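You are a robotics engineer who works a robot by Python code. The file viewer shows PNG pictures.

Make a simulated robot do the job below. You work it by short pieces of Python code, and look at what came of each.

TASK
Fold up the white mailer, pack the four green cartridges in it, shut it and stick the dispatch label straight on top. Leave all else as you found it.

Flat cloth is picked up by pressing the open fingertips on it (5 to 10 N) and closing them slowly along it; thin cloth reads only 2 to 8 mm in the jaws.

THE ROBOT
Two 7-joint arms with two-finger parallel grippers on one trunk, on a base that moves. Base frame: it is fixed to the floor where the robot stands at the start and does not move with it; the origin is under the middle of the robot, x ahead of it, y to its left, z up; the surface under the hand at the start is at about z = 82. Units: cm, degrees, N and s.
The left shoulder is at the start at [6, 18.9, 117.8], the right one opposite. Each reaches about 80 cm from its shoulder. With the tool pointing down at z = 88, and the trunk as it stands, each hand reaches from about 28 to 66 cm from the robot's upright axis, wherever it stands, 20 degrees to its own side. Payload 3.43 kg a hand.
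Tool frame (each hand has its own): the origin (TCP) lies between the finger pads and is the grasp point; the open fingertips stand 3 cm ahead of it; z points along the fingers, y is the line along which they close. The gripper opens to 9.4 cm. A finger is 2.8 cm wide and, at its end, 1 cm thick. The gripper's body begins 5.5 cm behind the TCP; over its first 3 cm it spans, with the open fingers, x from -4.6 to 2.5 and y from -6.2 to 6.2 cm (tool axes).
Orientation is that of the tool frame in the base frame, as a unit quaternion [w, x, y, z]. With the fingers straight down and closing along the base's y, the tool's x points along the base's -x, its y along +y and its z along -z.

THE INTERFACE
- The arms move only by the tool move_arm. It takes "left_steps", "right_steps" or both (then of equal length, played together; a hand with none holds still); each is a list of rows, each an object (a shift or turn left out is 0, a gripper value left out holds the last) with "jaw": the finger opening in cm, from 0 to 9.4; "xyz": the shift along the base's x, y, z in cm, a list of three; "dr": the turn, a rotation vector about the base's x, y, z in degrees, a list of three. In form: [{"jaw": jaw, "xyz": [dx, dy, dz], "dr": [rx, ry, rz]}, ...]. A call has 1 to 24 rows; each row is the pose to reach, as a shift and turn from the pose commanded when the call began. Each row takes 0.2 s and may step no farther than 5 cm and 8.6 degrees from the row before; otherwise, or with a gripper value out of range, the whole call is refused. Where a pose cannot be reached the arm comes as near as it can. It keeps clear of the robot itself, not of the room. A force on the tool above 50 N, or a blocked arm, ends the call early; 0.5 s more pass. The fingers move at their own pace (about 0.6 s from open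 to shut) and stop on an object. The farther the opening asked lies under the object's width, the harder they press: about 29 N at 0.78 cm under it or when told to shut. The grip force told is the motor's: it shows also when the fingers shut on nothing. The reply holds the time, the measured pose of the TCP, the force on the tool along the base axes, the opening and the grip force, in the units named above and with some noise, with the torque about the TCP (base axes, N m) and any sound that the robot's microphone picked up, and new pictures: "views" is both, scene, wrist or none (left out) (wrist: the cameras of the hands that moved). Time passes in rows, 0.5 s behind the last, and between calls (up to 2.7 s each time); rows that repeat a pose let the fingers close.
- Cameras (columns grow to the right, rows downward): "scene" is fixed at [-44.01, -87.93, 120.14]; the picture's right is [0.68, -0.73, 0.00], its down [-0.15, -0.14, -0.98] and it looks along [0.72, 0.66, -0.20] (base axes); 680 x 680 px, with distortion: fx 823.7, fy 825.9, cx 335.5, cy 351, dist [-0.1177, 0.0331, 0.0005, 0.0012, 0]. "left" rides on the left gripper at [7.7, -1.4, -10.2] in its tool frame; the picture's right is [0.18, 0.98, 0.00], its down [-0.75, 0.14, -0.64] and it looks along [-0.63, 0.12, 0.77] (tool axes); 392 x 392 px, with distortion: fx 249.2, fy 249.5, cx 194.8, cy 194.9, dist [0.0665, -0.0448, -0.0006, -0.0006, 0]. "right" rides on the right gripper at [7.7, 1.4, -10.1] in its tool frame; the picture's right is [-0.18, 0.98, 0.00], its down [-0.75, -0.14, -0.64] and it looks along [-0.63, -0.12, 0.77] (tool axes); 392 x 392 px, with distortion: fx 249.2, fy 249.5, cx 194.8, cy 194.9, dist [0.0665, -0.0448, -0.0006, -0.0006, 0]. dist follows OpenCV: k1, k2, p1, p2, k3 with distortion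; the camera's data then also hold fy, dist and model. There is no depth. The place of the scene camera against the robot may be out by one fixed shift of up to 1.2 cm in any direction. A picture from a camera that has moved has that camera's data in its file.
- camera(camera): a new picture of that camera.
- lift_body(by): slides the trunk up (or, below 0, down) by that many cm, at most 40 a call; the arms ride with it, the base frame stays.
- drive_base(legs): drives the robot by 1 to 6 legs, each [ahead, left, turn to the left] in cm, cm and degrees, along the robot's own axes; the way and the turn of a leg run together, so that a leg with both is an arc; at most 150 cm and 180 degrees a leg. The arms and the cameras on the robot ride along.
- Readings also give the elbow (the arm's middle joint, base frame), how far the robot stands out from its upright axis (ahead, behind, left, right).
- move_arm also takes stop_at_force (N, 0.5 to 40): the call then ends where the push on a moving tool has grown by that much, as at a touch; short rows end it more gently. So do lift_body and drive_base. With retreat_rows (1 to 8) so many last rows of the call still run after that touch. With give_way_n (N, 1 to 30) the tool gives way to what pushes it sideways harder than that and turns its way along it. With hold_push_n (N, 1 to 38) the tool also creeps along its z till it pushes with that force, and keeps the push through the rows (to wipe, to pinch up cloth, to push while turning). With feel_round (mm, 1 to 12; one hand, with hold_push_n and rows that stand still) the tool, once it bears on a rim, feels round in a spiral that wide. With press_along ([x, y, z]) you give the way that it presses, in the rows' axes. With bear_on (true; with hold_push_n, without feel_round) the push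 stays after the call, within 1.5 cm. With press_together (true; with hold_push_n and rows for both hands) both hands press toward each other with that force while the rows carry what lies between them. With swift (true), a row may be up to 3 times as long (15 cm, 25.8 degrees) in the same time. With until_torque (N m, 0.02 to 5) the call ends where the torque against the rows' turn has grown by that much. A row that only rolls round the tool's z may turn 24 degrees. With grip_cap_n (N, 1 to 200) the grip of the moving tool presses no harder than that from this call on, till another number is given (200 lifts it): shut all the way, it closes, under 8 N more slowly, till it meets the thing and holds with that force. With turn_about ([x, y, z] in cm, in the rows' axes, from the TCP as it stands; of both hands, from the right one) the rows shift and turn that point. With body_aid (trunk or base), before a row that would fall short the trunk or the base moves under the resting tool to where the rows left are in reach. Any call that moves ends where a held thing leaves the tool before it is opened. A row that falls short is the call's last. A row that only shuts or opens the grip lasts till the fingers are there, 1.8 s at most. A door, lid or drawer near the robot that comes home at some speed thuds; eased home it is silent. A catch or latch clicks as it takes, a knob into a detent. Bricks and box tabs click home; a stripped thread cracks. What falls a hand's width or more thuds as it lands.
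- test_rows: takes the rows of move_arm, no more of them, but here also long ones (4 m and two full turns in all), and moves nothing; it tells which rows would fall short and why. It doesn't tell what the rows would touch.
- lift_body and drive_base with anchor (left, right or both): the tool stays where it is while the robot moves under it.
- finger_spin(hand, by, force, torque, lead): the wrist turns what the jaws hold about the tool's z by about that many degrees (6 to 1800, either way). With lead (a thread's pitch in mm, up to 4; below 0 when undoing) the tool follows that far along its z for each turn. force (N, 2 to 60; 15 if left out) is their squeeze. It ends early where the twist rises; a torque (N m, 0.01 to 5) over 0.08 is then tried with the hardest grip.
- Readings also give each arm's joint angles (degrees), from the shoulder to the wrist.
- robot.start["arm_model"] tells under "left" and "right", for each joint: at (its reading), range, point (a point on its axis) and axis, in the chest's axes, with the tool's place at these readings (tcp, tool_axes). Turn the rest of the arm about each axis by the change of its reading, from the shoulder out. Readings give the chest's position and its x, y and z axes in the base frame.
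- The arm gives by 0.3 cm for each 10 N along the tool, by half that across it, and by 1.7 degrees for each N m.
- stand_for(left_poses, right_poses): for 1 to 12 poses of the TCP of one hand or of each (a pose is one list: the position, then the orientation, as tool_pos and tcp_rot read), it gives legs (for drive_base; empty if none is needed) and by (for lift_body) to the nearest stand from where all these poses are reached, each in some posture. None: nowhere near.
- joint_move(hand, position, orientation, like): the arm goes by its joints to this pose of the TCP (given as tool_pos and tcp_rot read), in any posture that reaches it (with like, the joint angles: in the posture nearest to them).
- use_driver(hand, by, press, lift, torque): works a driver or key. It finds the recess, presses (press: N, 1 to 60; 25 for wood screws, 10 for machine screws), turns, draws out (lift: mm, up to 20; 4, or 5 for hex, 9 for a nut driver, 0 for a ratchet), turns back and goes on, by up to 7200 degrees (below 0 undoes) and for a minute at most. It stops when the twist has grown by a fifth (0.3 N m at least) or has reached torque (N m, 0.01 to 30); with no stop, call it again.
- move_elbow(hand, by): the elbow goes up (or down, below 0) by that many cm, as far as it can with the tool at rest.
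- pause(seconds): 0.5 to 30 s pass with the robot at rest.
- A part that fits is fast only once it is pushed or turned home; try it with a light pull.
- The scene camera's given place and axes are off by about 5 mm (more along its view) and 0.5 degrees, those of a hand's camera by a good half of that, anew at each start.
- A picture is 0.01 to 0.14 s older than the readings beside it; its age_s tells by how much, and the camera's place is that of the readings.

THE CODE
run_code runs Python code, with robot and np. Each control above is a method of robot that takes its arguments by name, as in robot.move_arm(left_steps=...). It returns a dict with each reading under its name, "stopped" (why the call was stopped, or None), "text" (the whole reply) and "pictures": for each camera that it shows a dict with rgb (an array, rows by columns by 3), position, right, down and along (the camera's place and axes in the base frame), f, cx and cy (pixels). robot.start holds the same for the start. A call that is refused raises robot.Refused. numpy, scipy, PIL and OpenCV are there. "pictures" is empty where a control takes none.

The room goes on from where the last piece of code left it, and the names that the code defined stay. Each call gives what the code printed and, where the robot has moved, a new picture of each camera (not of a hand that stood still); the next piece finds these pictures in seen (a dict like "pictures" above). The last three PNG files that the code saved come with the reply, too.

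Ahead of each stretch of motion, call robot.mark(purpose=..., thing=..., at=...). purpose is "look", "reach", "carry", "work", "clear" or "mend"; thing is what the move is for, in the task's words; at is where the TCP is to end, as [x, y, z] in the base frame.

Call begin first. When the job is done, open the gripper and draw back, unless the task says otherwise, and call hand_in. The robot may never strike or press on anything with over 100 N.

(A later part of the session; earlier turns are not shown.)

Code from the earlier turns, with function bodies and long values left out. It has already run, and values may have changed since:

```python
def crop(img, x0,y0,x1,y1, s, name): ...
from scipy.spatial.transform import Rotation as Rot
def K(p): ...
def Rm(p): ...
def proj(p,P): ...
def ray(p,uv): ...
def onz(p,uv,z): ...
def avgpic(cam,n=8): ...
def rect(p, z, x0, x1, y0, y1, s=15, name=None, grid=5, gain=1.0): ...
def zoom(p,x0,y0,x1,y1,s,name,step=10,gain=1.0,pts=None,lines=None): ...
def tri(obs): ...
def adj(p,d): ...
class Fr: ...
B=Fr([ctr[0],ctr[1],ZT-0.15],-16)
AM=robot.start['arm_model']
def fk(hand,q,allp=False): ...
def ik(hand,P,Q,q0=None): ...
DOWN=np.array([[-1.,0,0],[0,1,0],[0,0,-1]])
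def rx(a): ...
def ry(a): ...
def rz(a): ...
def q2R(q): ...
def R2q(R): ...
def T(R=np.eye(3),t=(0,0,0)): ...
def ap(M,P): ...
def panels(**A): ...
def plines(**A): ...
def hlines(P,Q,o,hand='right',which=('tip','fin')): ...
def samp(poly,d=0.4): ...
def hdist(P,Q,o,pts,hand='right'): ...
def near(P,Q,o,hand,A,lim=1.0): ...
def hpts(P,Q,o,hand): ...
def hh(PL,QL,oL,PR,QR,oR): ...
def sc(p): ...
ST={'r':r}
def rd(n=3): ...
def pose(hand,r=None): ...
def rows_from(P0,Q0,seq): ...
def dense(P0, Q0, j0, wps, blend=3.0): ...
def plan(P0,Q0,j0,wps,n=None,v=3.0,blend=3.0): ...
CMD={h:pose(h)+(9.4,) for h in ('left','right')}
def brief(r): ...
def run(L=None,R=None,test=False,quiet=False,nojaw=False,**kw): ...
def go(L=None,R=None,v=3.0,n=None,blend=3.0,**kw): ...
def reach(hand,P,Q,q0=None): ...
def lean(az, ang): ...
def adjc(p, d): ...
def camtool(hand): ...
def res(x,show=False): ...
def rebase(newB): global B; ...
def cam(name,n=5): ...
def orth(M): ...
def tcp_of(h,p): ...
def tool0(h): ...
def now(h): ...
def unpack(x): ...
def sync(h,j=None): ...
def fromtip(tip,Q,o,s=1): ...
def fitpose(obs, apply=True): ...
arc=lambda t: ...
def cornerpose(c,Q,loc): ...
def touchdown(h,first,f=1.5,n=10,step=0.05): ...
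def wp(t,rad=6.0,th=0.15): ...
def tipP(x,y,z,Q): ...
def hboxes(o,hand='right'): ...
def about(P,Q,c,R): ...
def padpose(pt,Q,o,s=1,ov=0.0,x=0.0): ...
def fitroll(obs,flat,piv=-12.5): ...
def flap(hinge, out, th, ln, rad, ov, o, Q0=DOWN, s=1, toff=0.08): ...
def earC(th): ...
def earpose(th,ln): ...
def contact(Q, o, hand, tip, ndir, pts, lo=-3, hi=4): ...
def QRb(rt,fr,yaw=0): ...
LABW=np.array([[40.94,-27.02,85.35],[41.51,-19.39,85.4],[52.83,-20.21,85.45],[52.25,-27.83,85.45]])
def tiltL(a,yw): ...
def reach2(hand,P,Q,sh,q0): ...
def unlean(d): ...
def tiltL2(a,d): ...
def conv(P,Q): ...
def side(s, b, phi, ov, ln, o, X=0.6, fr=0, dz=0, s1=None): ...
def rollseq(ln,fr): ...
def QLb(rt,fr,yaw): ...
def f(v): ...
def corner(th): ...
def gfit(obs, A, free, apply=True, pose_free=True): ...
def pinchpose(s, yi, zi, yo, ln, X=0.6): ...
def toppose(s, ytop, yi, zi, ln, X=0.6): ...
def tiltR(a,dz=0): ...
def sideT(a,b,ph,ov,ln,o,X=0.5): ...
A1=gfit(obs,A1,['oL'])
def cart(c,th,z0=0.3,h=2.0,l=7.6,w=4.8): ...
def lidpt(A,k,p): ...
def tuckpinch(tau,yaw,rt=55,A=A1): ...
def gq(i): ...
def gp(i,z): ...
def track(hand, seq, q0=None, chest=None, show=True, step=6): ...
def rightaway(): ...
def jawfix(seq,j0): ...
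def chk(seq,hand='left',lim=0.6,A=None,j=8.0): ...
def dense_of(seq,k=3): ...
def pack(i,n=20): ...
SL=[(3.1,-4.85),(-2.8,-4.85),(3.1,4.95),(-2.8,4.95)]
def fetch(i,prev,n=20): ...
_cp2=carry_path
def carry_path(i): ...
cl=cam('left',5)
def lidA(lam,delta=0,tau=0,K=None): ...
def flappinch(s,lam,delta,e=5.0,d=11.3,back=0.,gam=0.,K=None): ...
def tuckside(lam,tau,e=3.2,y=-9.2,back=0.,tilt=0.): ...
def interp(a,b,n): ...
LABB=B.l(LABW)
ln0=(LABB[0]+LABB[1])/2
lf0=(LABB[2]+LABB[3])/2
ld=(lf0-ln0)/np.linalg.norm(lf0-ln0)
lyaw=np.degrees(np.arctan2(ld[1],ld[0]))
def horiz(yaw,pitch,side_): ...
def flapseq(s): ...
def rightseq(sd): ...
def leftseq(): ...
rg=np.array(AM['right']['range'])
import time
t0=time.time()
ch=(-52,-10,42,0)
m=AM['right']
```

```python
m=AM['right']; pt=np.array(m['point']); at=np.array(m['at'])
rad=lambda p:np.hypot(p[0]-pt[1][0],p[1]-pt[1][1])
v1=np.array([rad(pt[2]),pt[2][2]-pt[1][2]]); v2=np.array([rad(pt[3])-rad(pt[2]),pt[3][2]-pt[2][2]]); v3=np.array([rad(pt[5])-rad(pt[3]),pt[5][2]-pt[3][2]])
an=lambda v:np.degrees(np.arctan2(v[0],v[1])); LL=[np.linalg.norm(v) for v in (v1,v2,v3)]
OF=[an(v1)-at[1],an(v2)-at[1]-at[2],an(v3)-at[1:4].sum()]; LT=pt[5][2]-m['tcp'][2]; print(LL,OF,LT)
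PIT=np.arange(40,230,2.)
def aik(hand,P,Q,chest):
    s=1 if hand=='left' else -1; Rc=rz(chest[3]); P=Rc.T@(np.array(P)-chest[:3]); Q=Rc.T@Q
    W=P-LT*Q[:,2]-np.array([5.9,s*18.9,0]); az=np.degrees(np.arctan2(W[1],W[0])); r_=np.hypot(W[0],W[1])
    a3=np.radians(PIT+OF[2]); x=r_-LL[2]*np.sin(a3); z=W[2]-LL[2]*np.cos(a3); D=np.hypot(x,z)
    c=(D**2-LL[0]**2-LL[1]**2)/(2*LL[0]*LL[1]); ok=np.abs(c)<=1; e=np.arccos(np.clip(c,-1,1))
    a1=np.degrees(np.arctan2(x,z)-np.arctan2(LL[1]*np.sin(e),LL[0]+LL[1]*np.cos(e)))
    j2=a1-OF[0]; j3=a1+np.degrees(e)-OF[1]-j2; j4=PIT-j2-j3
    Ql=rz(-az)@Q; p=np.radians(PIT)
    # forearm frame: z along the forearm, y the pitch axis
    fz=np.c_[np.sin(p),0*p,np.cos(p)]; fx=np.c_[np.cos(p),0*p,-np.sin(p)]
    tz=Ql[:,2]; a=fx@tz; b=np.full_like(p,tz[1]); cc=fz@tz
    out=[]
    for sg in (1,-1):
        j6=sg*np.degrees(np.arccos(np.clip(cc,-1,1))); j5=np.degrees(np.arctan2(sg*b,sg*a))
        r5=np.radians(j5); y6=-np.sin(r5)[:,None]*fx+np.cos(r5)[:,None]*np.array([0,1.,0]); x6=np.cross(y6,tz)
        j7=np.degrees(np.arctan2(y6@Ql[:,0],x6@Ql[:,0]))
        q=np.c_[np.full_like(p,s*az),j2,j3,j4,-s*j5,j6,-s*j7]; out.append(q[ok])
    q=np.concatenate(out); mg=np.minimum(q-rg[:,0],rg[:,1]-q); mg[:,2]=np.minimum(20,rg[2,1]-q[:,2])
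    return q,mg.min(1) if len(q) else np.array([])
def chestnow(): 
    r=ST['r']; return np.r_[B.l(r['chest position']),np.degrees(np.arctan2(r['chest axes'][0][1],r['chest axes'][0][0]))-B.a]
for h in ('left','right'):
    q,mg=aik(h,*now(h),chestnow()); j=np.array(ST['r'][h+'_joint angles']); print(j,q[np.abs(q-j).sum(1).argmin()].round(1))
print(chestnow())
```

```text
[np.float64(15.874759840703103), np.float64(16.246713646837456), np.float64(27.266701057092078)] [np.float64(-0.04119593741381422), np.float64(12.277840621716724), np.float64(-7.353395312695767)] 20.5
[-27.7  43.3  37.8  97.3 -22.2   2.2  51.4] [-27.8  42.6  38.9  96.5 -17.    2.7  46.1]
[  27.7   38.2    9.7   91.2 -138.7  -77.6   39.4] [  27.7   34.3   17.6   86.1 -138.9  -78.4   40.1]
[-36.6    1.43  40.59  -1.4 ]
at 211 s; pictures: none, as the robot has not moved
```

```python
def densify(seq,deg=12,cm=4):
    out=[seq[0][:2]]
    for b in seq[1:]:
        a=out[-1]; n=int(max(1,np.ceil(np.degrees(Rot.from_matrix(b[1]@a[1].T).magnitude())/deg),np.ceil(np.linalg.norm(b[0]-a[0])/cm)))
        out+=interp(a,b[:2],n)
    return out
def dp(hand,seq,chest,q0=None,lim=40,path=False):
    prev=None; hist=[]
    for P,Q in seq:
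        q,mg=aik(hand,P,Q,np.array(chest,float))
        if len(q)==0: return (-99,None) if path else -99
        if prev is None:
            val=mg.copy(); bk=None
            if q0 is not None: val[np.abs(q-q0).max(1)>lim]=-99
        else:
            D=np.abs(q[:,None,:]-prev[0][None,:,:]); D[:,:,1:4]*=2.5; D=D.max(2)
            V=np.where(D<lim,prev[1][None,:],-99)-D*0.001; bk=V.argmax(1); val=np.minimum(V.max(1),mg)
        prev=(q,val); hist.append((q,bk))
    best=prev[1].max()
    if not path: return best
    i=prev[1].argmax(); out=[]
    for q,bk in hist[::-1]:
        out.append(q[i]); i=bk[i] if bk is not None else None
    return best,np.array(out[::-1])
def flapseq(s,gam=0): return densify([flappinch(s,94,0,back=3,gam=gam),flappinch(s,94,0,gam=gam)]+[flappinch(s,92,d_,gam=gam) for d_ in (30,60,93)]+[flappinch(s,l,93,gam=gam) for l in (75,60,44)]+[flappinch(s,44,93,back=4,gam=gam)])
TK=densify([tuckside(48,0,back=4),tuckside(48,0)]+[tuckside(l,t_) for l,t_ in ((45,30),(42,60),(36,90),(22,100))]+[tuckside(22,100,back=4)])
def labseq(sd):
    Qp=horiz(lyaw,1,sd); Pp=ln0+ld*1.8-Qp@[0,0,3.]; Qd=horiz(0,12,sd); Pd=np.array([-3.9,0,9.6])-Qd@[0,0,3.]
    return densify([(Pp-3*ld,Qp),(Pp,Qp),(Pp+[0,0,4],Qp),(Pd+[0,0,2],Qd),(Pd,Qd),(Pd-Qd@[0,0,4.],Qd)],cm=8)
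PH=[('left',flapseq(1)),('right',flapseq(-1)),('right',TK),('right',labseq(1)),('right',labseq(-1))]
t0=time.time()
for cx in (-42,-48,-54,-60):
    for cy in (0,-12):
        print(cx,cy,' | '.join(' '.join('%3d'%dp(h,sq,(cx,cy,cz,0)) for h,sq in PH) for cz in (28,36,44,52,60)),round(time.time()-t0))
```

```text
-42 0 -38 -38  16 -99 -99 | -57 -57  15 -99 -99 | -99 -99  16 -99 -99 |  14  14  16 -99 -99 |  19  19 -99 -99 -99 1
-42 -12 -67 -21  13 -99 -99 |  -5  -7  11 -99 -99 |   4   1  13 -99 -99 |  12  -4  13 -99 -99 |  18  -7  17 -99 -99 2
-48 0 -44 -44  14  19  19 | -99 -99  17  13  13 | -99 -99  17  13  13 | -99 -99  15  15  15 |   6   6 -99 -99 -99 3
-48 -12 -50 -35  19  16  16 | -99 -21  19  12  12 |  -7 -11  19  12  12 |   0  -3  19  16  16 |   2  -1 -99 -99 -99 4
-54 0 -99 -99  12  19  19 | -99 -99  13  19  19 | -99 -99  14  19  19 | -99 -99 -99 -99 -99 | -99 -99 -99 -99 -99 4
-54 -12 -99 -99  19  19  19 | -99 -99  19  19  19 | -99 -99  19  19  19 | -99 -99  19  19  19 | -99 -99 -99 -99 -99 4
-60 0 -99 -99  10  19  19 | -99 -99  11  19  19 | -99 -99 -99  19  19 | -99 -99 -99 -99 -99 | -99 -99 -99 -99 -99 5
-60 -12 -99 -99  19  19  19 | -99 -99  19  19  19 | -99 -99  19  19  19 | -99 -99 -99  19  19 | -99 -99 -99 -99 -99 5
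at 211 s; pictures: none, as the robot has not moved
```

```python
c0=chestnow()
for cz in (40,44,48,52,56,60,63):
    ch=(c0[0],c0[1],cz,c0[3])
    print(cz,[[round(dp(h,flapseq(s,g),ch)) for h,s in (('left',1),('right',-1))] for g in (0,15,30)],round(dp('right',TK,ch)))
for h,s in (('left',1),('right',-1)):
    b,pa=dp(h,flapseq(s,0),(c0[0],c0[1],56,c0[3]),path=True); print(pa.round(0))
b,pa=dp('right',TK,(c0[0],c0[1],48,c0[3]),path=True); print(pa.round(0))
```

```text
40 [[-35, -99], [-38, -63], [20, 16]] 11
44 [[17, 15], [-50, -99], [20, 17]] 13
48 [[20, 20], [9, 7], [20, 17]] 13
52 [[20, 20], [20, 9], [20, 20]] 12
56 [[20, 20], [19, 12], [20, 20]] 13
60 [[20, 20], [20, 14], [20, 20]] 14
63 [[20, 20], [20, 16], [20, 20]] -99
[[ -4.  45.  29.  82.   1.  28. -85.]
 [ -4.  48.  33.  78.   1.  26. -86.]
 [ -4.  46.  34.  80.   1.  23. -75.]
 [ -5.  44.  36.  82.   1.  21. -65.]
 [ -5.  42.  38.  85.   1.  18. -54.]
 [ -6.  43.  33.  89.   1.  16. -43.]
 [ -8.  46.  29.  94.   1.  14. -32.]
 [ -9.  48.  23.  99.   2.  12. -22.]
 [-10.  48.  24.  98.   2.  12.  -9.]
 [-12.  48.  24.  98.   2.  12.   3.]
 [-13.  48.  24.  98.   2.  12.  15.]
 [-16.  45.  28. 107.  17.  -6.   3.]
 [-19.  44.  34. 111.  12. -25.  11.]
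 [-22.  50.  34. 115.  13. -42.  15.]
 [-27.  54.  40. 114.  17. -56.  19.]
 [-33.  60.  46. 108.  22. -68.  23.]
 [-41.  68.  49. 101.  30. -77.  28.]
 [-51.  63.  53. 106.  36. -77.  36.]]
[[ -3.  44.  31.  78.   0.  30. -89.]
 [ -3.  48.  34.  74.   0.  28. -89.]
 [ -3.  45.  37.  76.   1.  25. -79.]
 [ -4.  43.  38.  78.   1.  23. -68.]
 [ -4.  41.  40.  81.   0.  20. -57.]
 [ -5.  42.  37.  85.   0.  18. -47.]
 [ -6.  44.  33.  89.   1.  16. -36.]
 [ -7.  46.  28.  94.   1.  14. -25.]
 [ -9.  45.  29.  94.   1.  14. -13.]
 [-10.  45.  30.  93.   1.  14.  -0.]
 [-12.  44.  30.  93.   1.  14.  12.]
 [-13.  42.  35. 102.  17.  -5.  -2.]
 [-16.  40.  41. 107.   9. -23.   8.]
 [-18.  42.  48. 107.  10. -38.  10.]
 [-22.  46.  53. 105.  13. -53.  13.]
 [-26.  51.  60.  99.  16. -66.  16.]
 [-33.  59.  65.  90.  22. -77.  20.]
 [-41.  52.  70.  95.  28. -78.  27.]]
[[  34.   53.   62.   57. -125.  -95.  -35.]
 [  28.   51.   64.   61. -119.  -92.  -39.]
 [  29.   52.   66.   58. -120.  -92.  -50.]
 [  29.   52.   68.   55. -120.  -92.  -61.]
 [  30.   53.   71.   53. -121.  -92.  -72.]
 [  30.   55.   71.   50. -121.  -92.  -83.]
 [  30.   56.   71.   48. -121.  -92.  -94.]
 [  30.   58.   71.   46. -121.  -92. -105.]
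 [  30.   61.   70.   45. -121.  -92. -117.]
 [  30.   64.   68.   43. -121.  -92. -129.]
 [  30.   66.   71.   37. -121.  -93. -139.]
 [  30.   71.   73.   28. -121.  -94. -149.]
 [  31.   77.   76.   15. -121.  -96. -158.]
 [  37.   80.   69.   17. -127.  -99. -157.]]
at 211 s; pictures: none, as the robot has not moved
```

```python
qr=np.array(ST['r']['right_joint angles'],float); ql=np.array(ST['r']['left_joint angles'],float)
def fullR(g):
    a=flapseq(-1,g)
    out=flappinch(-1,46,93,back=4,gam=g); out2=(out[0]+[0,-8,1],out[1])
    return densify([now('right'),flappinch(-1,94,0,back=4,gam=g)]+a[1:]+[out2,tuckside(48,0,back=6)]+TK)
for cz in (50,54,58):
    ch=(c0[0],c0[1],cz,c0[3]); o=[]
    for g in (10,15,20,25):
        sq=fullR(g); q,mg=aik('right',*sq[0],np.array(ch)); q0=q[np.abs(q[:,4:]-qr[4:]).sum(1).argmin()]
        o.append(round(dp('right',sq,ch,q0=q0)))
    print(cz,o)
ch=(c0[0],c0[1],54,c0[3]); sq=fullR(20); q,mg=aik('right',*sq[0],np.array(ch)); q0=q[np.abs(q[:,4:]-qr[4:]).sum(1).argmin()]
b,pa=dp('right',sq,ch,q0=q0,path=True)
for (P,Q),q in zip(sq,pa): print(P.round(0),(P-20.5*Q[:,2]).round(0),q.round(0))
cs=cam('scene',20); cr=cam('right',20)
zoom(cs,260,225,390,385,6,'s.png',step=10,gain=1.3,lines=plines(**lidA(94)))
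zoom(cr,100,0,230,210,5,'r.png',step=10,gain=1.2,lines=plines(**lidA(94)))
```

```text
50 [-99, 7, -99, -99]
54 [2, 9, -99, -99]
58 [4, 12, -99, -99]
[  7. -23.  30.] [  7. -39.  43.] [  28.   46.   32.   71. -137.  -70.   32.]
[  8. -22.  28.] [  9. -35.  44.] [  22.   47.   26.   79. -138.  -58.   35.]
[  9. -20.  27.] [ 10. -31.  45.] [  16.   50.   17.   87. -141.  -47.   41.]
[ 10. -19.  25.] [ 11. -26.  45.] [  10.   50.   18.   87. -148.  -38.   53.]
[  9. -17.  22.] [ 11. -24.  41.] [   8.   55.   18.   85. -145.  -34.   50.]
[  8. -17.  22.] [  8. -24.  41.] [   8.   49.   25.   88. -135.  -28.   50.]
[  7. -17.  22.] [  6. -24.  41.] [   8.   44.   30.   92. -122.  -23.   46.]
[  6. -17.  22.] [  3. -23.  41.] [   7.   40.   34.   96. -103.  -19.   36.]
[  5. -16.  22.] [  1. -21.  41.] [  5.  36.  40.  96. -85. -16.  30.]
[  4. -15.  22.] [ -0. -20.  41.] [  2.  32.  45.  97. -64. -15.  21.]
[  4. -14.  22.] [ -2. -18.  41.] [ -1.  30.  48.  99. -42. -15.  12.]
[  3. -13.  22.] [ -3. -16.  41.] [ -5.  27.  52.  97. -21. -14.   7.]
[  3. -12.  22.] [ -3. -13.  41.] [-10.  22.  59.  93.   0. -12.   1.]
[  3. -11.  22.] [ -3. -11.  41.] [-15.  19.  64.  89.  30. -11. -13.]
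[  1. -11.  21.] [ -8. -11.  39.] [-18.  16.  73.  91.  19. -26.   1.]
[ -1. -11.  20.] [-13. -11.  36.] [-22.  19.  78.  93.  18. -44.   7.]
[ -3. -11.  18.] [-17. -11.  33.] [-27.  23.  86.  87.  21. -57.  10.]
[ -4. -11.  17.] [-20. -11.  30.] [-33.  23. 102.  72.  28. -64.  12.]
[ -5. -11.  15.] [-23. -11.  26.] [-40.  34. 108.  56.  35. -72.  14.]
[ -6. -11.  13.] [-25. -11.  21.] [-50.  51. 106.  42.  45. -80.  18.]
[-10. -11.  15.] [-29. -11.  23.] [-72.  40. 123.  33.  66. -72.  18.]
[-10. -14.  15.] [-28. -13.  24.] [-59.  35. 139.  18.  55. -72.  13.]
[-10. -16.  16.] [-28. -16.  24.] [-31.  35. 152.   0.  29. -72.   7.]
[-10. -19.  16.] [-28. -19.  25.] [ 17.  45. 108.  61. 164.  97. 173.]
[ -9. -19.  17.] [-28. -21.  24.] [ 51.  57.  91.  70. 126.  91. 148.]
[ -9. -19.  17.] [-28. -24.  23.] [ 61.  50. 103.  53. 107.  81. 152.]
[ -8. -19.  18.] [-26. -27.  22.] [ 62.  60.  84.  64.  97.  81. 146.]
[ -8. -19.  18.] [-25. -30.  21.] [ 60.  55.  94.  47.  87.  82. 154.]
[ -7. -19.  19.] [-22. -32.  20.] [ 57.  62.  78.  56.  80.  83. 150.]
[ -7. -19.  19.] [-19. -35.  20.] [ 53.  70.  60.  66.  74.  84. 145.]
[ -6. -18.  20.] [-16. -36.  20.] [ 49.  77.  44.  74.  68.  85. 142.]
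[ -5. -18.  20.] [-12. -38.  20.] [ 45.  86.  22.  84.  63.  86. 139.]
[ -5. -18.  21.] [ -8. -38.  20.] [ 41.  77.  38.  67.  57.  90. 142.]
[ -4. -18.  21.] [ -4. -39.  21.] [ 37.  72.  49.  50.  52.  95. 144.]
[ -4. -16.  21.] [ -4. -37.  21.] [ 34.  66.  67.  35.  55.  97. 148.]
[ -4. -12.  21.] [ -4. -33.  21.] [ 28.  69.  54.  55.  61.  91. 140.]
[ -5. -12.  21.] [ -5. -33.  21.] [ 29.  65.  71.  36.  60.  94. 134.]
[ -5. -12.  20.] [ -5. -33.  20.] [ 29.  65.  83.  18.  60.  97. 128.]
[ -6. -12.  19.] [ -6. -33.  19.] [ 30.  69.  91.  -1.  61. 100. 122.]
[ -6. -12.  18.] [ -6. -33.  18.] [ 30.  78.  95. -18.  62. 103. 117.]
[ -6. -12.  18.] [ -6. -33.  18.] [ 30.  88.  94. -34.  63. 106. 111.]
[ -6. -12.  17.] [ -6. -33.  17.] [ 30. 104.  87. -51.  65. 110. 108.]
[ -6. -12.  16.] [ -6. -33.  16.] [ 30. 120.  73. -62.  68. 113. 103.]
[ -6. -12.  15.] [ -6. -33.  15.] [ 30. 136.  55. -67.  71. 116. 106.]
[ -6. -12.  15.] [ -6. -33.  15.] [ 30. 120.  72. -58.  67. 112.  89.]
[ -6. -12.  14.] [ -6. -33.  14.] [ 30. 106.  80. -42.  64. 108.  74.]
[ -6. -12.  14.] [ -6. -33.  14.] [ 30. 123.  67. -56.  67. 112.  78.]
[ -7. -12.  12.] [ -7. -33.  12.] [ 30. 138.  47. -55.  68. 114.  69.]
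[ -7. -12.  11.] [ -7. -33.  11.] [ 30. 151.  27. -52.  70. 115.  67.]
[ -7. -12.  10.] [ -7. -33.  10.] [ 31. 138.  44. -48.  67. 112.  53.]
[ -7. -16.  10.] [ -7. -37.  10.] [ 37. 145.  28. -42.  63. 118.  55.]
at 211 s; pictures: s.png, r.png
```

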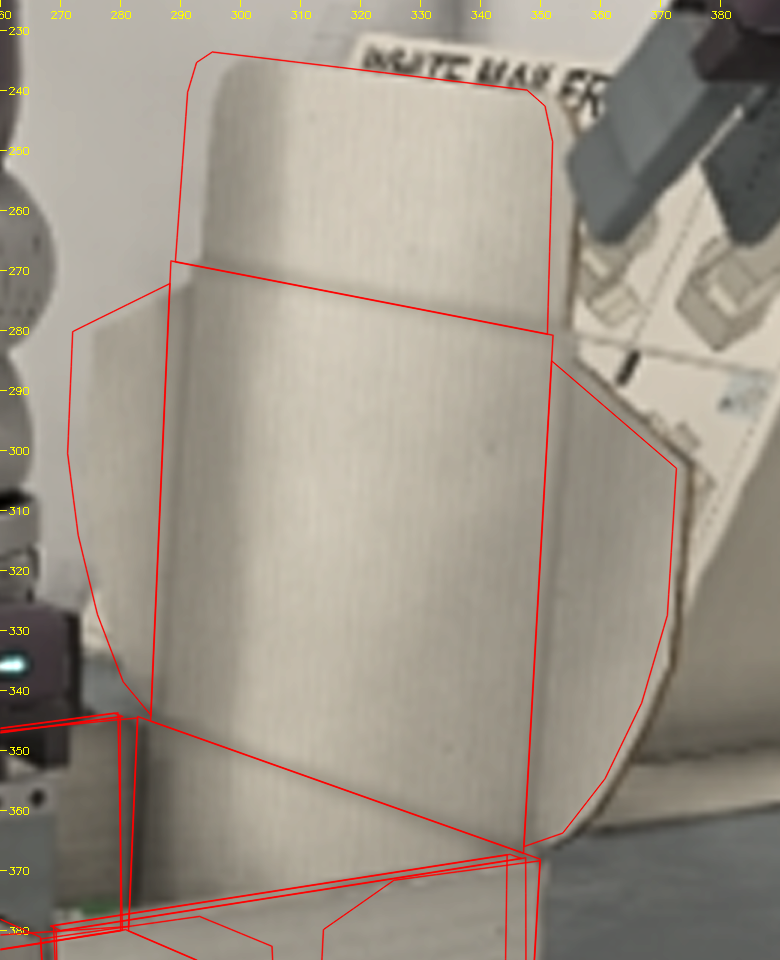

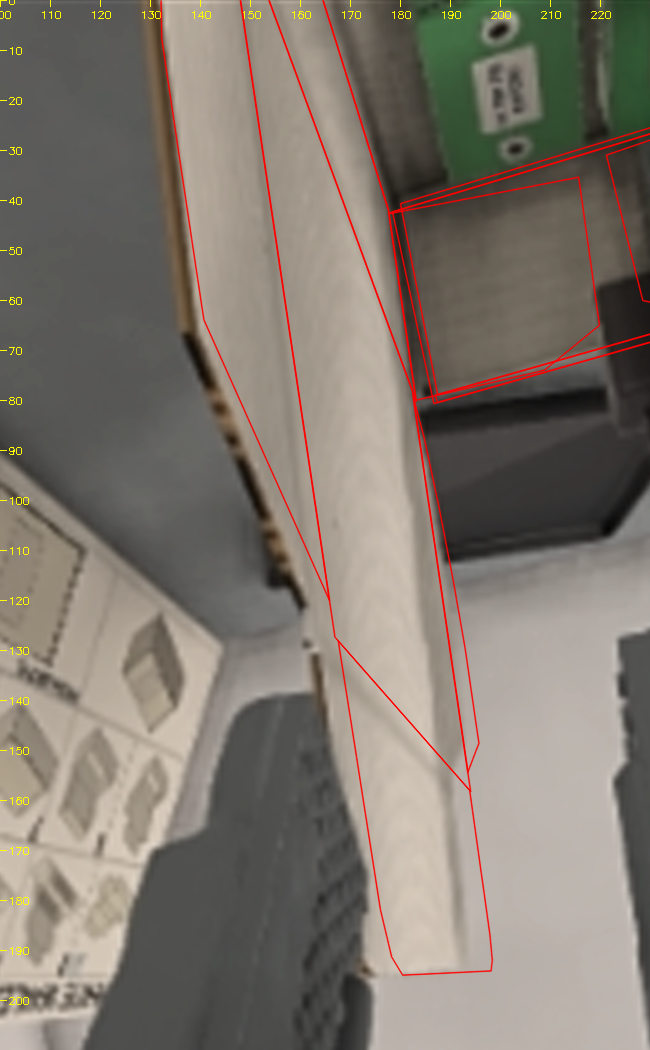

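```python
def fp(s,lam,delta,back=0.):
    return flappinch(s,lam,delta,e=4.3,d=11.15,back=back,gam=15 if s<0 else 12,K=(85.5 if lam>94 else None))
def approach_flap(s,start):
    end=fp(s,95.8,0); pre=fp(s,95.8,0,back=4.0)
    if s>0:
        Qm_=lean(90,6)@rz(-50)@DOWN
        return [(np.array([0.5,14,24.0]),Qm_,4),(pre[0]+[-2.5,1.5,0.5],pre[1],4),(pre[0],pre[1],4),(end[0],end[1],4)]
    return [(pre[0]+[0,-0.5,0.5],pre[1],4),(end[0],end[1],4)]
def foldrows(s):
    seq=[fp(s,95.8-3.8*u,93*u) for u in np.arange(1,13)/12]+[fp(s,l,93) for l in (85,78,71,64,57,50)]
    return [(P,Q,0.) for P,Q in seq]
DZ=np.array([0,0,15.])
sync('right',3.5)
sL=(CMD['left'][0]+DZ,CMD['left'][1],8.6)
La=plan(*sL,approach_flap(1,None),n=14,blend=2); Ra=plan(*CMD['right'],approach_flap(-1,None),n=14,blend=2)
Ac=lidA(95.8,K=85.5)
chk(La,'left',0.9,Ac); chk(Ra,'right',0.9,Ac)
for s,h in ((1,'left'),(-1,'right')):
    for l,d_ in ((95.8,0),(94,45),(92,93),(50,93)):
        print(h,l,d_,[x for x in near(*fp(s,l,d_),0.2,h,lidA(l,d_),1.5) if not x.startswith('tip-d')])
def retreat(s):
    P,Q=fp(s,50,93,back=2.9); return [(P,Q,2.2)]
t0_=tuckside(52,0,back=5)
mid=interp(retreat(-1)[0][:2],t0_,3)[0]
Rall=[CMD['right']]+Ra[1::3]+foldrows(-1)[1::2]+retreat(-1)+[(mid[0]+[0,-4,-1],mid[1],3),t0_+(3,)]+[tuckside(l,t_)+(0,) for l,t_ in ((52,0),(44,55),(36,95),(22,100))]
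Lall=[sL]+La[1::3]+foldrows(1)[1::2]+retreat(1); Lall+=[(Lall[-1][0]+[0,8,0],Lall[-1][1],2)]*(len(Rall)-len(Lall))
print(len(Rall))
sh=lambda seq:[(P-DZ,Q,j) for P,Q,j in seq]
t=run(sh(Lall),sh(Rall),test=True)
```

```text
left 95.8 0 ['fin-dL 0.3']
left 94 45 ['fin-dL 0.3']
left 92 93 ['body-tuck 1.3', 'fin-dL 0.3']
left 50 93 ['body-tuck 1.3', 'fin-dL 0.3']
right 95.8 0 ['fin-dR 0.4']
right 94 45 ['fin-dR 0.4']
right 92 93 ['fin-dR 0.4']
right 50 93 ['fin-dR 0.4']
22
left hand would fall short: row 14, 15 (row 14: the arm would meet the other arm; short by 1.8 cm and 7.0 degrees; the last pose is in reach with the trunk moved by 5.0 cm; with body_aid the robot looks for a place from which the rows are in reach)
right hand would fall short: row 14 (row 14: the arm would meet the other arm; short by 1.0 cm and 4.0 degrees; another posture of the arm reaches the last pose; with body_aid the robot looks for a place from which the rows are in reach)
at 211 s; pictures: scene
```

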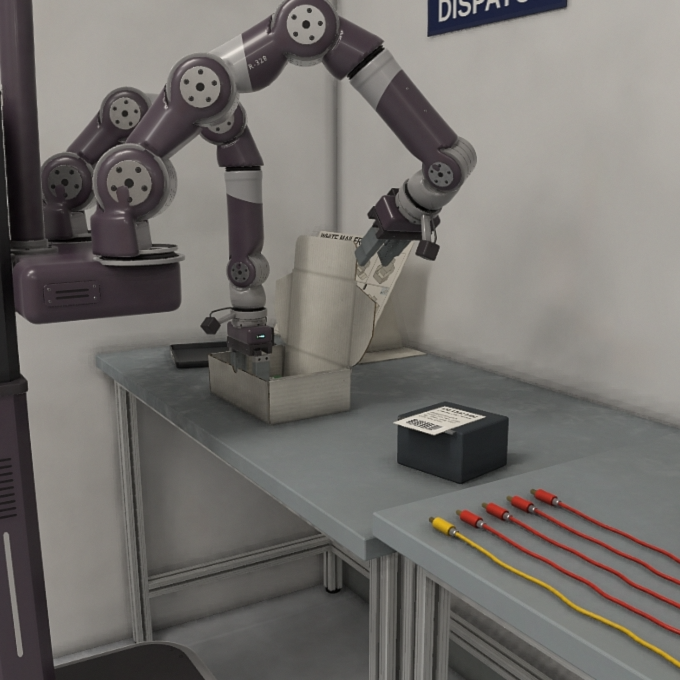

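```python
def fseq(s): return densify([fp(s,95.8,0,back=4),fp(s,95.8,0)]+[r_[:2] for r_ in foldrows(s)]+[fp(s,50,93,back=2.9)])
TK=densify([tuckside(52,0,back=4),tuckside(52,0)]+[tuckside(l,t_) for l,t_ in ((48,30),(42,60),(36,90),(22,100))]+[tuckside(22,100,back=3)])
PH=[('left',fseq(1)),('right',fseq(-1)),('right',TK),('right',labseq(1))]
print('cz',(40,46,50,54,58,62))
for cx in (-42,-44,-46,-48,-50):
    for cy in (1,-3,-7):
        print(cx,cy,' | '.join(' '.join('%3d'%dp(h,sq,(cx,cy,cz,-1.4)) for h,sq in PH) for cz in (40,46,50,54,58,62)))
```

```text
cz (40, 46, 50, 54, 58, 62)
-42 1 -25 -35  16 -99 | -34 -99  16 -99 | -99 -99  16 -99 | -51   7  16 -99 | -99  11  13 -99 |  16  11 -99 -99
-42 -3 -99  -5  15 -99 |   2 -18  17 -99 |   6 -26  16 -99 |  10 -31  17 -99 |  12 -34  18 -99 |  14  14 -99 -99
-42 -7  -5  -3  13 -99 |   0  -8  15 -99 |   5 -16  15 -99 |   7 -19  15 -99 |  11 -18  17 -99 |  13 -13 -99 -99
-44 1 -27 -35  17   7 | -36 -99  17   7 | -99 -99  17   9 | -99 -99  17 -99 | -99 -99 -99 -99 | -80   7 -99 -99
-44 -3 -99 -10  18   7 | -99 -27  18   8 |   2 -36  18  10 |   6 -28  18  14 |   8 -30  16 -99 |  10 -23 -99 -99
-44 -7  -9  -7  17   6 |  -3  -6  17   7 |   0 -10  17   9 |   3 -14  17  13 |   5 -13  19   9 |   7 -13 -99 -99
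-46 1 -30 -33  17  10 | -99 -99  17  11 | -40 -69  17  13 | -99 -99  14 -99 | -92 -99 -99 -99 | -70 -86 -99 -99
-46 -3 -99 -12  18  10 | -99 -22  18  11 |  -1 -30  18  12 |   0 -28  18  16 |   4 -23 -99 -99 |   4 -29 -99 -99
-46 -7 -13 -11  19   9 |  -7  -5  19  10 |  -3  -6  19  11 |   0  -8  19  15 |   2  -7  16 -99 |   2  -6 -99 -99
-48 1 -30 -99  16  13 | -47 -99  17  13 | -40 -60  17  15 | -97 -99  12 -99 | -87 -99 -99 -99 | -66 -88 -99 -99
-48 -3 -99 -18  18  13 | -99 -24  18  14 | -99 -31  18  15 |  -3 -28  17  17 |  -1 -16 -99 -99 |  -1 -13 -99 -99
-48 -7 -19 -16  19  12 | -11  -9  19  13 |  -7  -7  19  15 |  -5  -5  19  17 |  -3  -6 -99 -99 |  -3  -4 -99 -99
-50 1 -26 -99  15  16 | -41 -99  15  17 | -37 -99  15  18 | -29 -99 -99 -99 | -79 -99 -99 -99 | -58 -99 -99 -99
-50 -3 -99 -23  18  15 | -99 -17  18  15 | -99 -24  18  17 | -99 -26  13 -99 |  -8 -12 -99 -99 | -99 -99 -99 -99
-50 -7 -25 -22  19  15 | -17 -16  19  15 | -15 -13  19  17 | -13 -11  19  19 | -11 -12 -99 -99 | -99 -99 -99 -99
at 211 s; pictures: none, as the robot has not moved
```

```python
GAM=40
def fp(s,lam,delta,back=0.):
    e,d={30:(4.6,11.0),40:(4.8,10.9),50:(4.9,10.7),60:(4.8,10.6)}[GAM]
    return flappinch(s,lam,delta,e=e,d=d,back=back,gam=GAM,K=(85.5 if lam>94 else None))
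for GAM in (30,40,50):
    PH=[('left',fseq(1)),('right',fseq(-1)),('right',TK),('right',labseq(1))]
    print('gam',GAM,'cz',(34,40,46,52))
    for cx in (-46,-50,-54):
        for cy in (1,-4,-9):
            print(cx,cy,' | '.join(' '.join('%3d'%dp(h,sq,(cx,cy,cz,-1.4)) for h,sq in PH) for cz in (34,40,46,52)))
```

```text
gam 30 cz (34, 40, 46, 52)
-46 1 -22 -30  15  11 | -15 -20  17  10 |  15  14  17  11 |  16  14  16  13
-46 -4 -99 -21  19  11 |  11 -14  19   9 |  12  16  19  10 |  13  17  19  13
-46 -9 -34 -18  19  11 |   9 -10  19   9 |  10  17  19  11 |  10  19  19  13
-50 1 -31 -37  14  18 | -24 -30  15  16 |  13  12  15  17 |  13  12  11 -99
-50 -4 -99 -31  17  17 | -99 -24  18  15 |  11 -12  19  15 |  11  14  18  19
-50 -9 -99 -27  19  17 | -42 -20  19  15 |   9  -9  19  16 | -99  15  19  19
-54 1 -99 -99  12  19 | -99 -99  13  19 | -99 -99  13  19 | -99 -99 -99 -99
-54 -4 -99 -99  15  19 | -99 -99  17  19 | -99 -99  17  19 | -99 -99 -99  19
-54 -9 -99 -99  19  19 | -99 -99  19  19 | -99 -99  19  19 | -99 -99 -99  19
gam 40 cz (34, 40, 46, 52)
-46 1  18  16  15  11 |  16  15  17  10 |  16  14  17  11 |  18  16  16  13
-46 -4  13  19  19  11 |   9  19  19   9 |   9  19  19  10 |  11  19  19  13
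-46 -9   9  19  19  11 |   7  19  19   9 |   7  19  19  11 |   9  19  19  13
-50 1 -19 -19  14  18 |  19  19  15  16 |  18  18  15  17 |  19 -99  11 -99
-50 -4  16 -17  17  17 |  14  19  18  15 |  14  19  19  15 | -99  19  18  19
-50 -9 -99 -15  19  17 | -99  19  19  15 | -99  19  19  16 | -99  19  19  19
-54 1 -99 -99  12  19 | -99 -99  13  19 | -99 -99  13  19 | -99 -99 -99 -99
-54 -4 -99 -99  15  19 | -99 -99  17  19 | -99 -99  17  19 | -99 -99 -99  19
-54 -9 -99 -99  19  19 | -99 -99  19  19 | -99 -99  19  19 | -99 -99 -99  19
gam 50 cz (34, 40, 46, 52)
-46 1   9   7  15  11 |   9   7  17  10 |  10   9  17  11 |  13  12  16  13
-46 -4   3  14  19  11 |   2  13  19   9 |   3  14  19  10 |   8  17  19  13
-46 -9   0  19  19  11 |   0  18  19   9 |   1  19  19  11 | -99  19  19  13
-50 1  12  11  14  18 |  12 -99  15  16 |  12 -99  15  17 | -99 -99  11 -99
-50 -4 -99  16  17  17 | -99  16  18  15 | -99 -99  19  15 | -99 -99  18  19
-50 -9 -99  19  19  17 | -99  19  19  15 | -99  19  19  16 | -99 -99  19  19
-54 1 -99 -99  12  19 | -99 -99  13  19 | -99 -99  13  19 | -99 -99 -99 -99
-54 -4 -99 -99  15  19 | -99 -99  17  19 | -99 -99  17  19 | -99 -99 -99  19
-54 -9 -99 -99  19  19 | -99 -99  19  19 | -99 -99  19  19 | -99 -99 -99  19
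at 211 s; pictures: none, as the robot has not moved
```

```python
GAM=40
SH=np.array([12.,3,0])
sh=lambda seq:[(P+SH,Q,j) for P,Q,j in seq]
preL=fp(1,95.8,0,back=4.5); preR=fp(-1,95.8,0,back=4.5)
P,Q,_=CMD['left']
Qm_=lean(90,14)@rz(-35)@DOWN
wl=[(tipP(-2.7,5.1,8.5,DOWN),DOWN,8.6),(tipP(-1.5,13,14,Qm_),Qm_,6),(preL[0]+[-3.5,1.0,0],preL[1],4),(preL[0],preL[1],4)]
La=[(P,Q,8.6)]+plan(P,Q,8.6,wl,n=17,blend=2)
Ra=[CMD['right']]*8+plan(*CMD['right'],[(preR[0],preR[1],4)],n=10)
chk(dense_of(La),'left',0.9,Ac); chk(Ra,'right',0.9,Ac)
t=run(La,Ra,test=True)
for s,h in ((1,'left'),(-1,'right')):
    for l,d_ in ((95.8,0),(92,93),(50,93)):
        print(h,l,d_,[x for x in near(*fp(s,l,d_),0.2,h,lidA(l,d_),2.5) if not x.startswith('tip-d')])
def retreat(s):
    P,Q=fp(s,50,93,back=3.2); return [(P,Q,2.2)]
t0_=tuckside(52,0,back=5)
mid=interp(retreat(-1)[0][:2],t0_,3)[0]
Rall=[preR+(4,),fp(-1,95.8,0)+(4,)]+foldrows(-1)[1::2]+retreat(-1)+[(mid[0]+[0,-4,-1],mid[1],3),t0_+(3,)]+[tuckside(l,t_)+(0,) for l,t_ in ((52,0),(44,55),(36,95),(22,100))]
Lall=[preL+(4,),fp(1,95.8,0)+(4,)]+foldrows(1)[1::2]+retreat(1); Lall+=[(Lall[-1][0]+[0,8,0],Lall[-1][1],2)]*(len(Rall)-len(Lall))
t=run([La[4],La[8],La[12],La[-1]]+sh(Lall),[Ra[4],Ra[8],Ra[12],Ra[-1]]+sh(Rall),test=True)
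```

```text
[-2.7  5.1  0.8] ['brk-sL 0.8', 'brk-iL 0.8']
left hand would fall short: row 16, 17, 18 (row 16: joint 6 at its end (1 is at the shoulder); short by 1.4 cm and 5.0 degrees; another posture of the arm reaches the last pose; with body_aid the robot looks for a place from which the rows are in reach)
left 95.8 0 ['fin-dL 0.1']
left 92 93 ['fin-dL 0.1']
left 50 93 ['fin-dL 0.1']
right 95.8 0 ['fin-dR 0.1']
right 92 93 ['fin-dR 0.1']
right 50 93 ['fin-dR 0.1']
every row is in reach
at 211 s; pictures: scene
```

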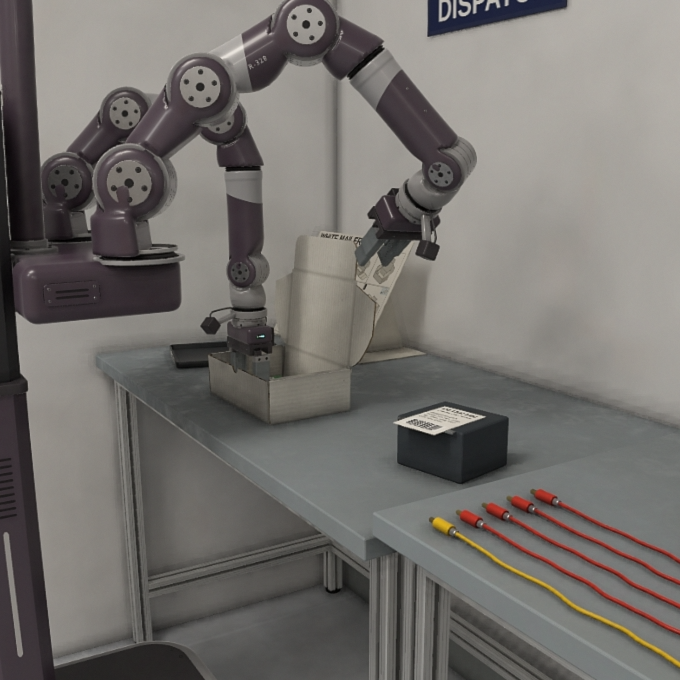

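```python
_fp=fp
def fp(s,lam,delta,back=0.): return _fp(s,lam,delta,back+0.3)
preL=fp(1,95.8,0,back=4.2); preR=fp(-1,95.8,0,back=4.2)
P,Q,_=CMD['left']
good=None
for fr_,fr2 in ((5,5),(9,9),(13,12),(16,16)):
    Q1=lean(180,fr_)@lean(90,2)@DOWN; Qm_=lean(180,fr2)@lean(90,20)@rz(-35)@DOWN
    wl=[(tipP(-2.7,5.1,3.0,DOWN),DOWN,8.6),(tipP(-2.7,5.1,8.8,Q1),Q1,8.6),(tipP(-1.5,13,14.5,Qm_),Qm_,6),(preL[0]+[-3.5,1.0,0],preL[1],4),(preL[0],preL[1],4)]
    La=[(P,Q,8.6)]+plan(P,Q,8.6,wl,n=18,blend=2)
    Ra=[CMD['right']]*9+plan(*CMD['right'],[(preR[0],preR[1],4)],n=10)
    t=run(La,Ra,test=True)
    if 'every row' in t['text']: good=fr_; break
La=jawfix(La,7.2); Ra=[(a,b,None) for a,b,c_ in Ra]
chk(dense_of(La),'left',0.9,Ac)
if good:
    robot.mark(purpose='reach',thing='dust flaps of the white mailer lid',at=list(B.w(La[-1][0])))
    r=run(La,Ra); print(r['left_joint angles'],r['right_joint angles'])
    cl=cam('left',8); cr=cam('right',8)
    zoom(cl,0,0,392,260,3,'l.png',step=20,gain=1.3,lines=plines(**Ac))
    zoom(cr,0,0,392,260,3,'r.png',step=20,gain=1.3,lines=plines(**Ac))
```

```text
every row is in reach
[-2.7  5.1  0.8] ['brk-sL 0.8', 'brk-iL 0.8']
[-2.7  5.1  3.9] ['fin-sL 0.9', 'fin-iL 0.9']
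[-2.7  5.1  4.9] ['fin-sL 0.9', 'fin-iL 0.9']
t=215.8 stopped=None
 left P=[10.19 21.1  24.  ] z=[-0.06 -0.65 -0.76] y=[ 1.    0.01 -0.09] F=[-0.48 -0.54 -0.5 ] T=[0.03 0.02 0.02] open=4.03 grip=0.2
 right P=[ 10.29 -20.79  24.03] z=[-0.08  0.65 -0.76] y=[-0.99 -0.    0.1 ] F=[ 0.22 -0.05 -0.4 ] T=[0.03 0.01 0.01] open=3.48 grip=0.1
 left joints allow a turn about the tool's z of: [210.0, -120.0] | right joints allow a turn about the tool's z of: [120.0, -220.0] | stops so far: 1, the hardest at 72 N
[20.2, 50.1, -6.9, 102.2, -137.7, -61.4, 43.8] [19.6, 44.7, 10.0, 85.5, -141.4, -67.0, 47.0]
at 216 s; pictures: scene, right, left, l.png, r.png
```

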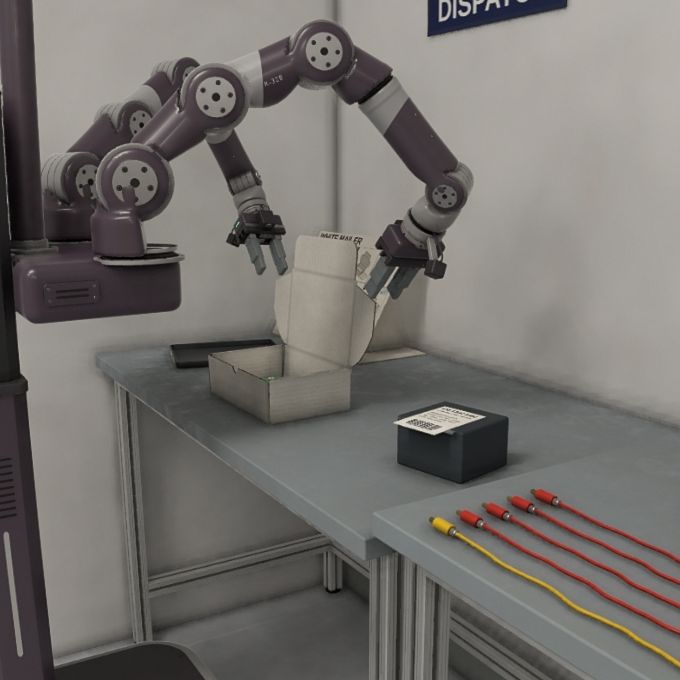

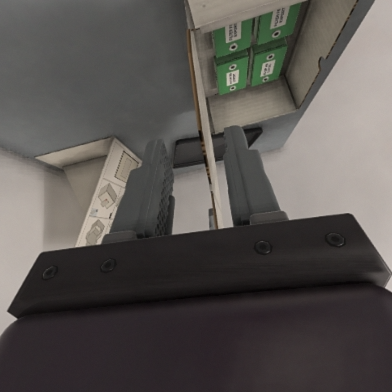

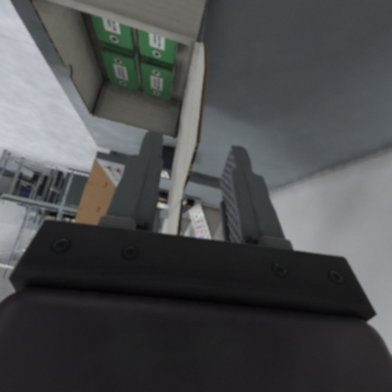

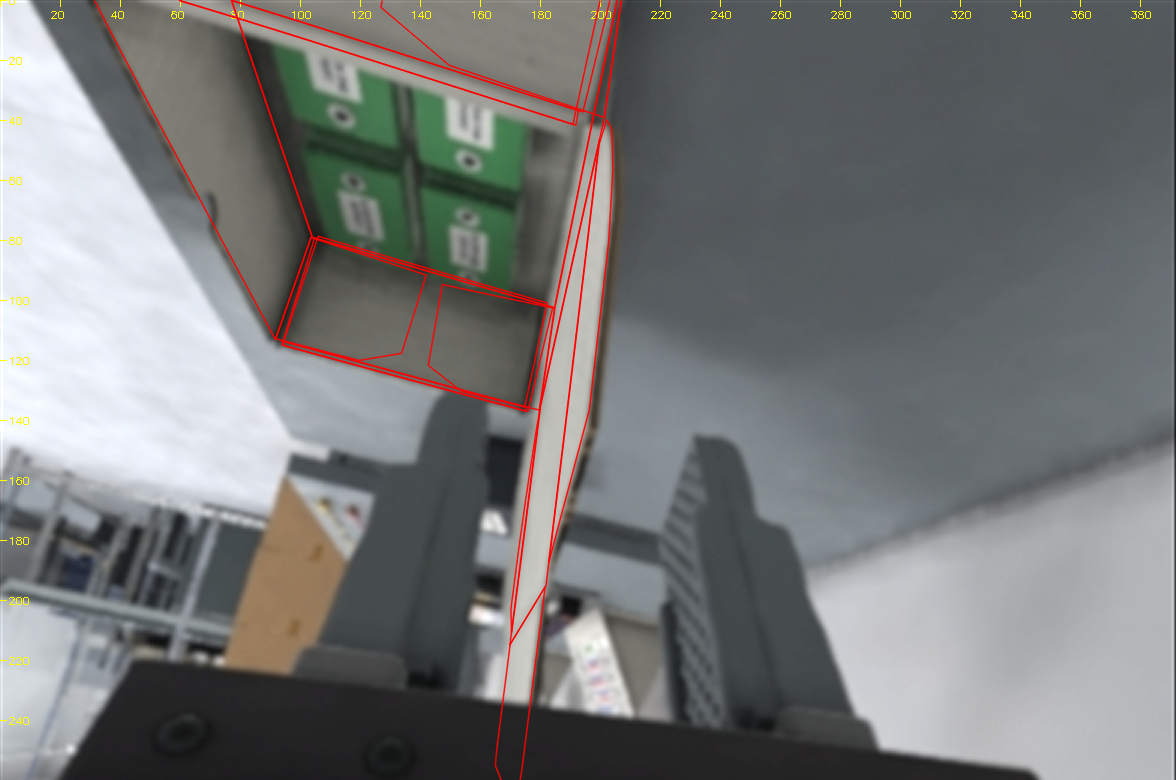

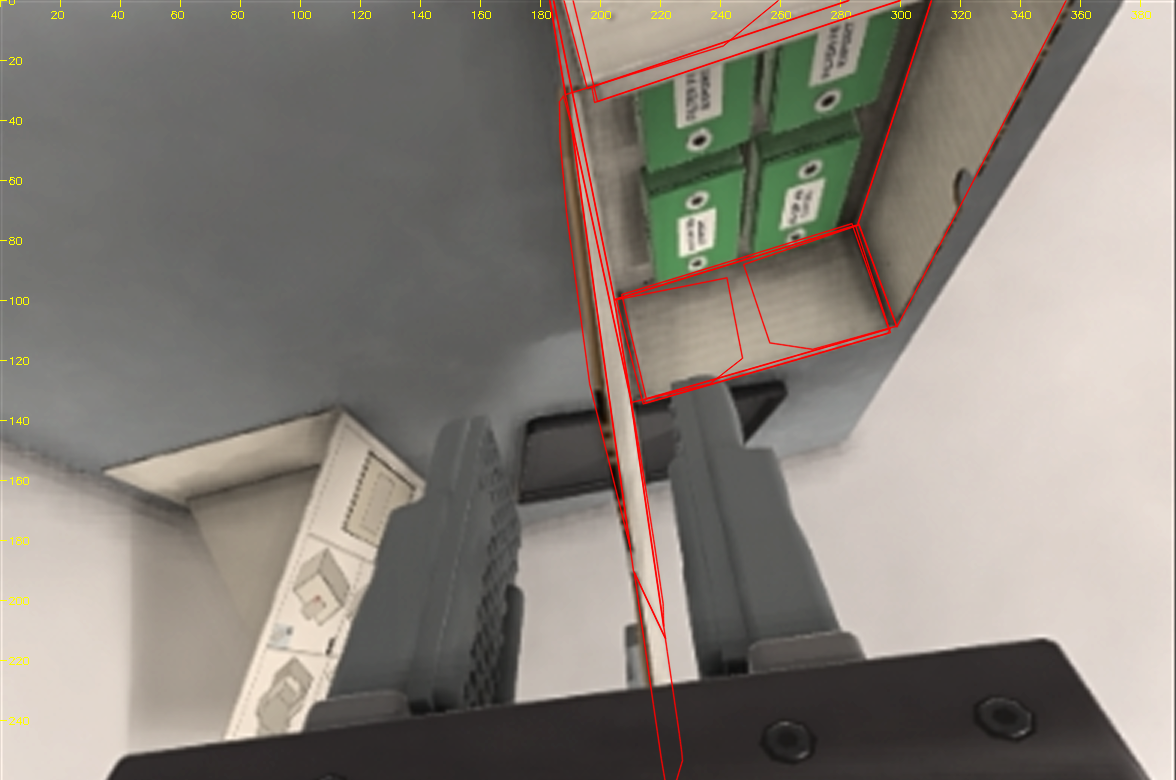

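```python
robot.mark(purpose='reach',thing='dust flaps of the white mailer lid (stand back for room)',at=list(B.w(fp(-1,95.8,0)[0])))
r=robot.drive_base(legs=[[-11.9,-3.0,0]],anchor='both'); ST['r']=r; brief(r); print(r['text'][-900:]); print(chestnow())
cl=cam('left',8); cr=cam('right',8)
zoom(cl,0,0,392,260,3,'l.png',step=20,gain=1.3,lines=plines(**Ac))
zoom(cr,0,0,392,260,3,'r.png',step=20,gain=1.3,lines=plines(**Ac))
```

```text
t=219.0 stopped=None
 left P=[10.13 21.16 23.95] z=[-0.06 -0.65 -0.76] y=[ 1.    0.01 -0.09] F=[-0.54 -1.07 -0.9 ] T=[ 0.01 -0.01 -0.01] open=4.03 grip=0.1
 right P=[ 10.28 -20.77  24.08] z=[-0.08  0.64 -0.76] y=[-0.99  0.    0.11] F=[ 0.26  0.17 -0.4 ] T=[-0.01  0.01  0.01] open=3.48 grip=0.1
 stops so far: 1, the hardest at 72 N
time_s: 219.0
left_tool_pos: [71.35, 38.13, 101.98]
left_tcp_rot: [0.178, 0.732, 0.588, -0.296]
left_wrist_force: [-0.8, -0.9, -0.9]
left_ft_torque: [0.01, -0.01, -0.01]
left_opening: 4.03
left_grip_force: 0.1
left_joint angles: [18.9, 74.1, -14.4, 59.7, -142.8, -81.0, 62.0]
left_elbow: [50.5, 49.38, 128.15]
right_tool_pos: [60.84, -2.46, 102.11]
right_tcp_rot: [0.241, -0.557, 0.755, 0.248]
right_wrist_force: [0.3, 0.1, -0.4]
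right_ft_torque: [-0.01, 0.01, 0.01]
right_opening: 3.48
right_grip_force: 0.1
right_joint angles: [12.7, 70.4, -3.0, 49.3, -142.3, -82.2, 66.4]
right_elbow: [36.2, -3.07, 126.77]
trunk travel left (down, up): [-75.9, 23.1]
robot x, y, heading: [8.81, 31.36, -16.2]
stands out: [66.7, 24.2, 43.1, 37.1]
chest position: [9.13, 31.43, 118.71]
chest axes: [[0.9602, -0.2792, -0.0029], [0.2792, 0.9602, -0.0005], [0.0029, -0.0003, 1.0]]
stops so far: 1, the hardest at 72 N
[-48.34  -1.14  40.68  -1.48]
at 219 s; pictures: scene, l.png, r.png
```

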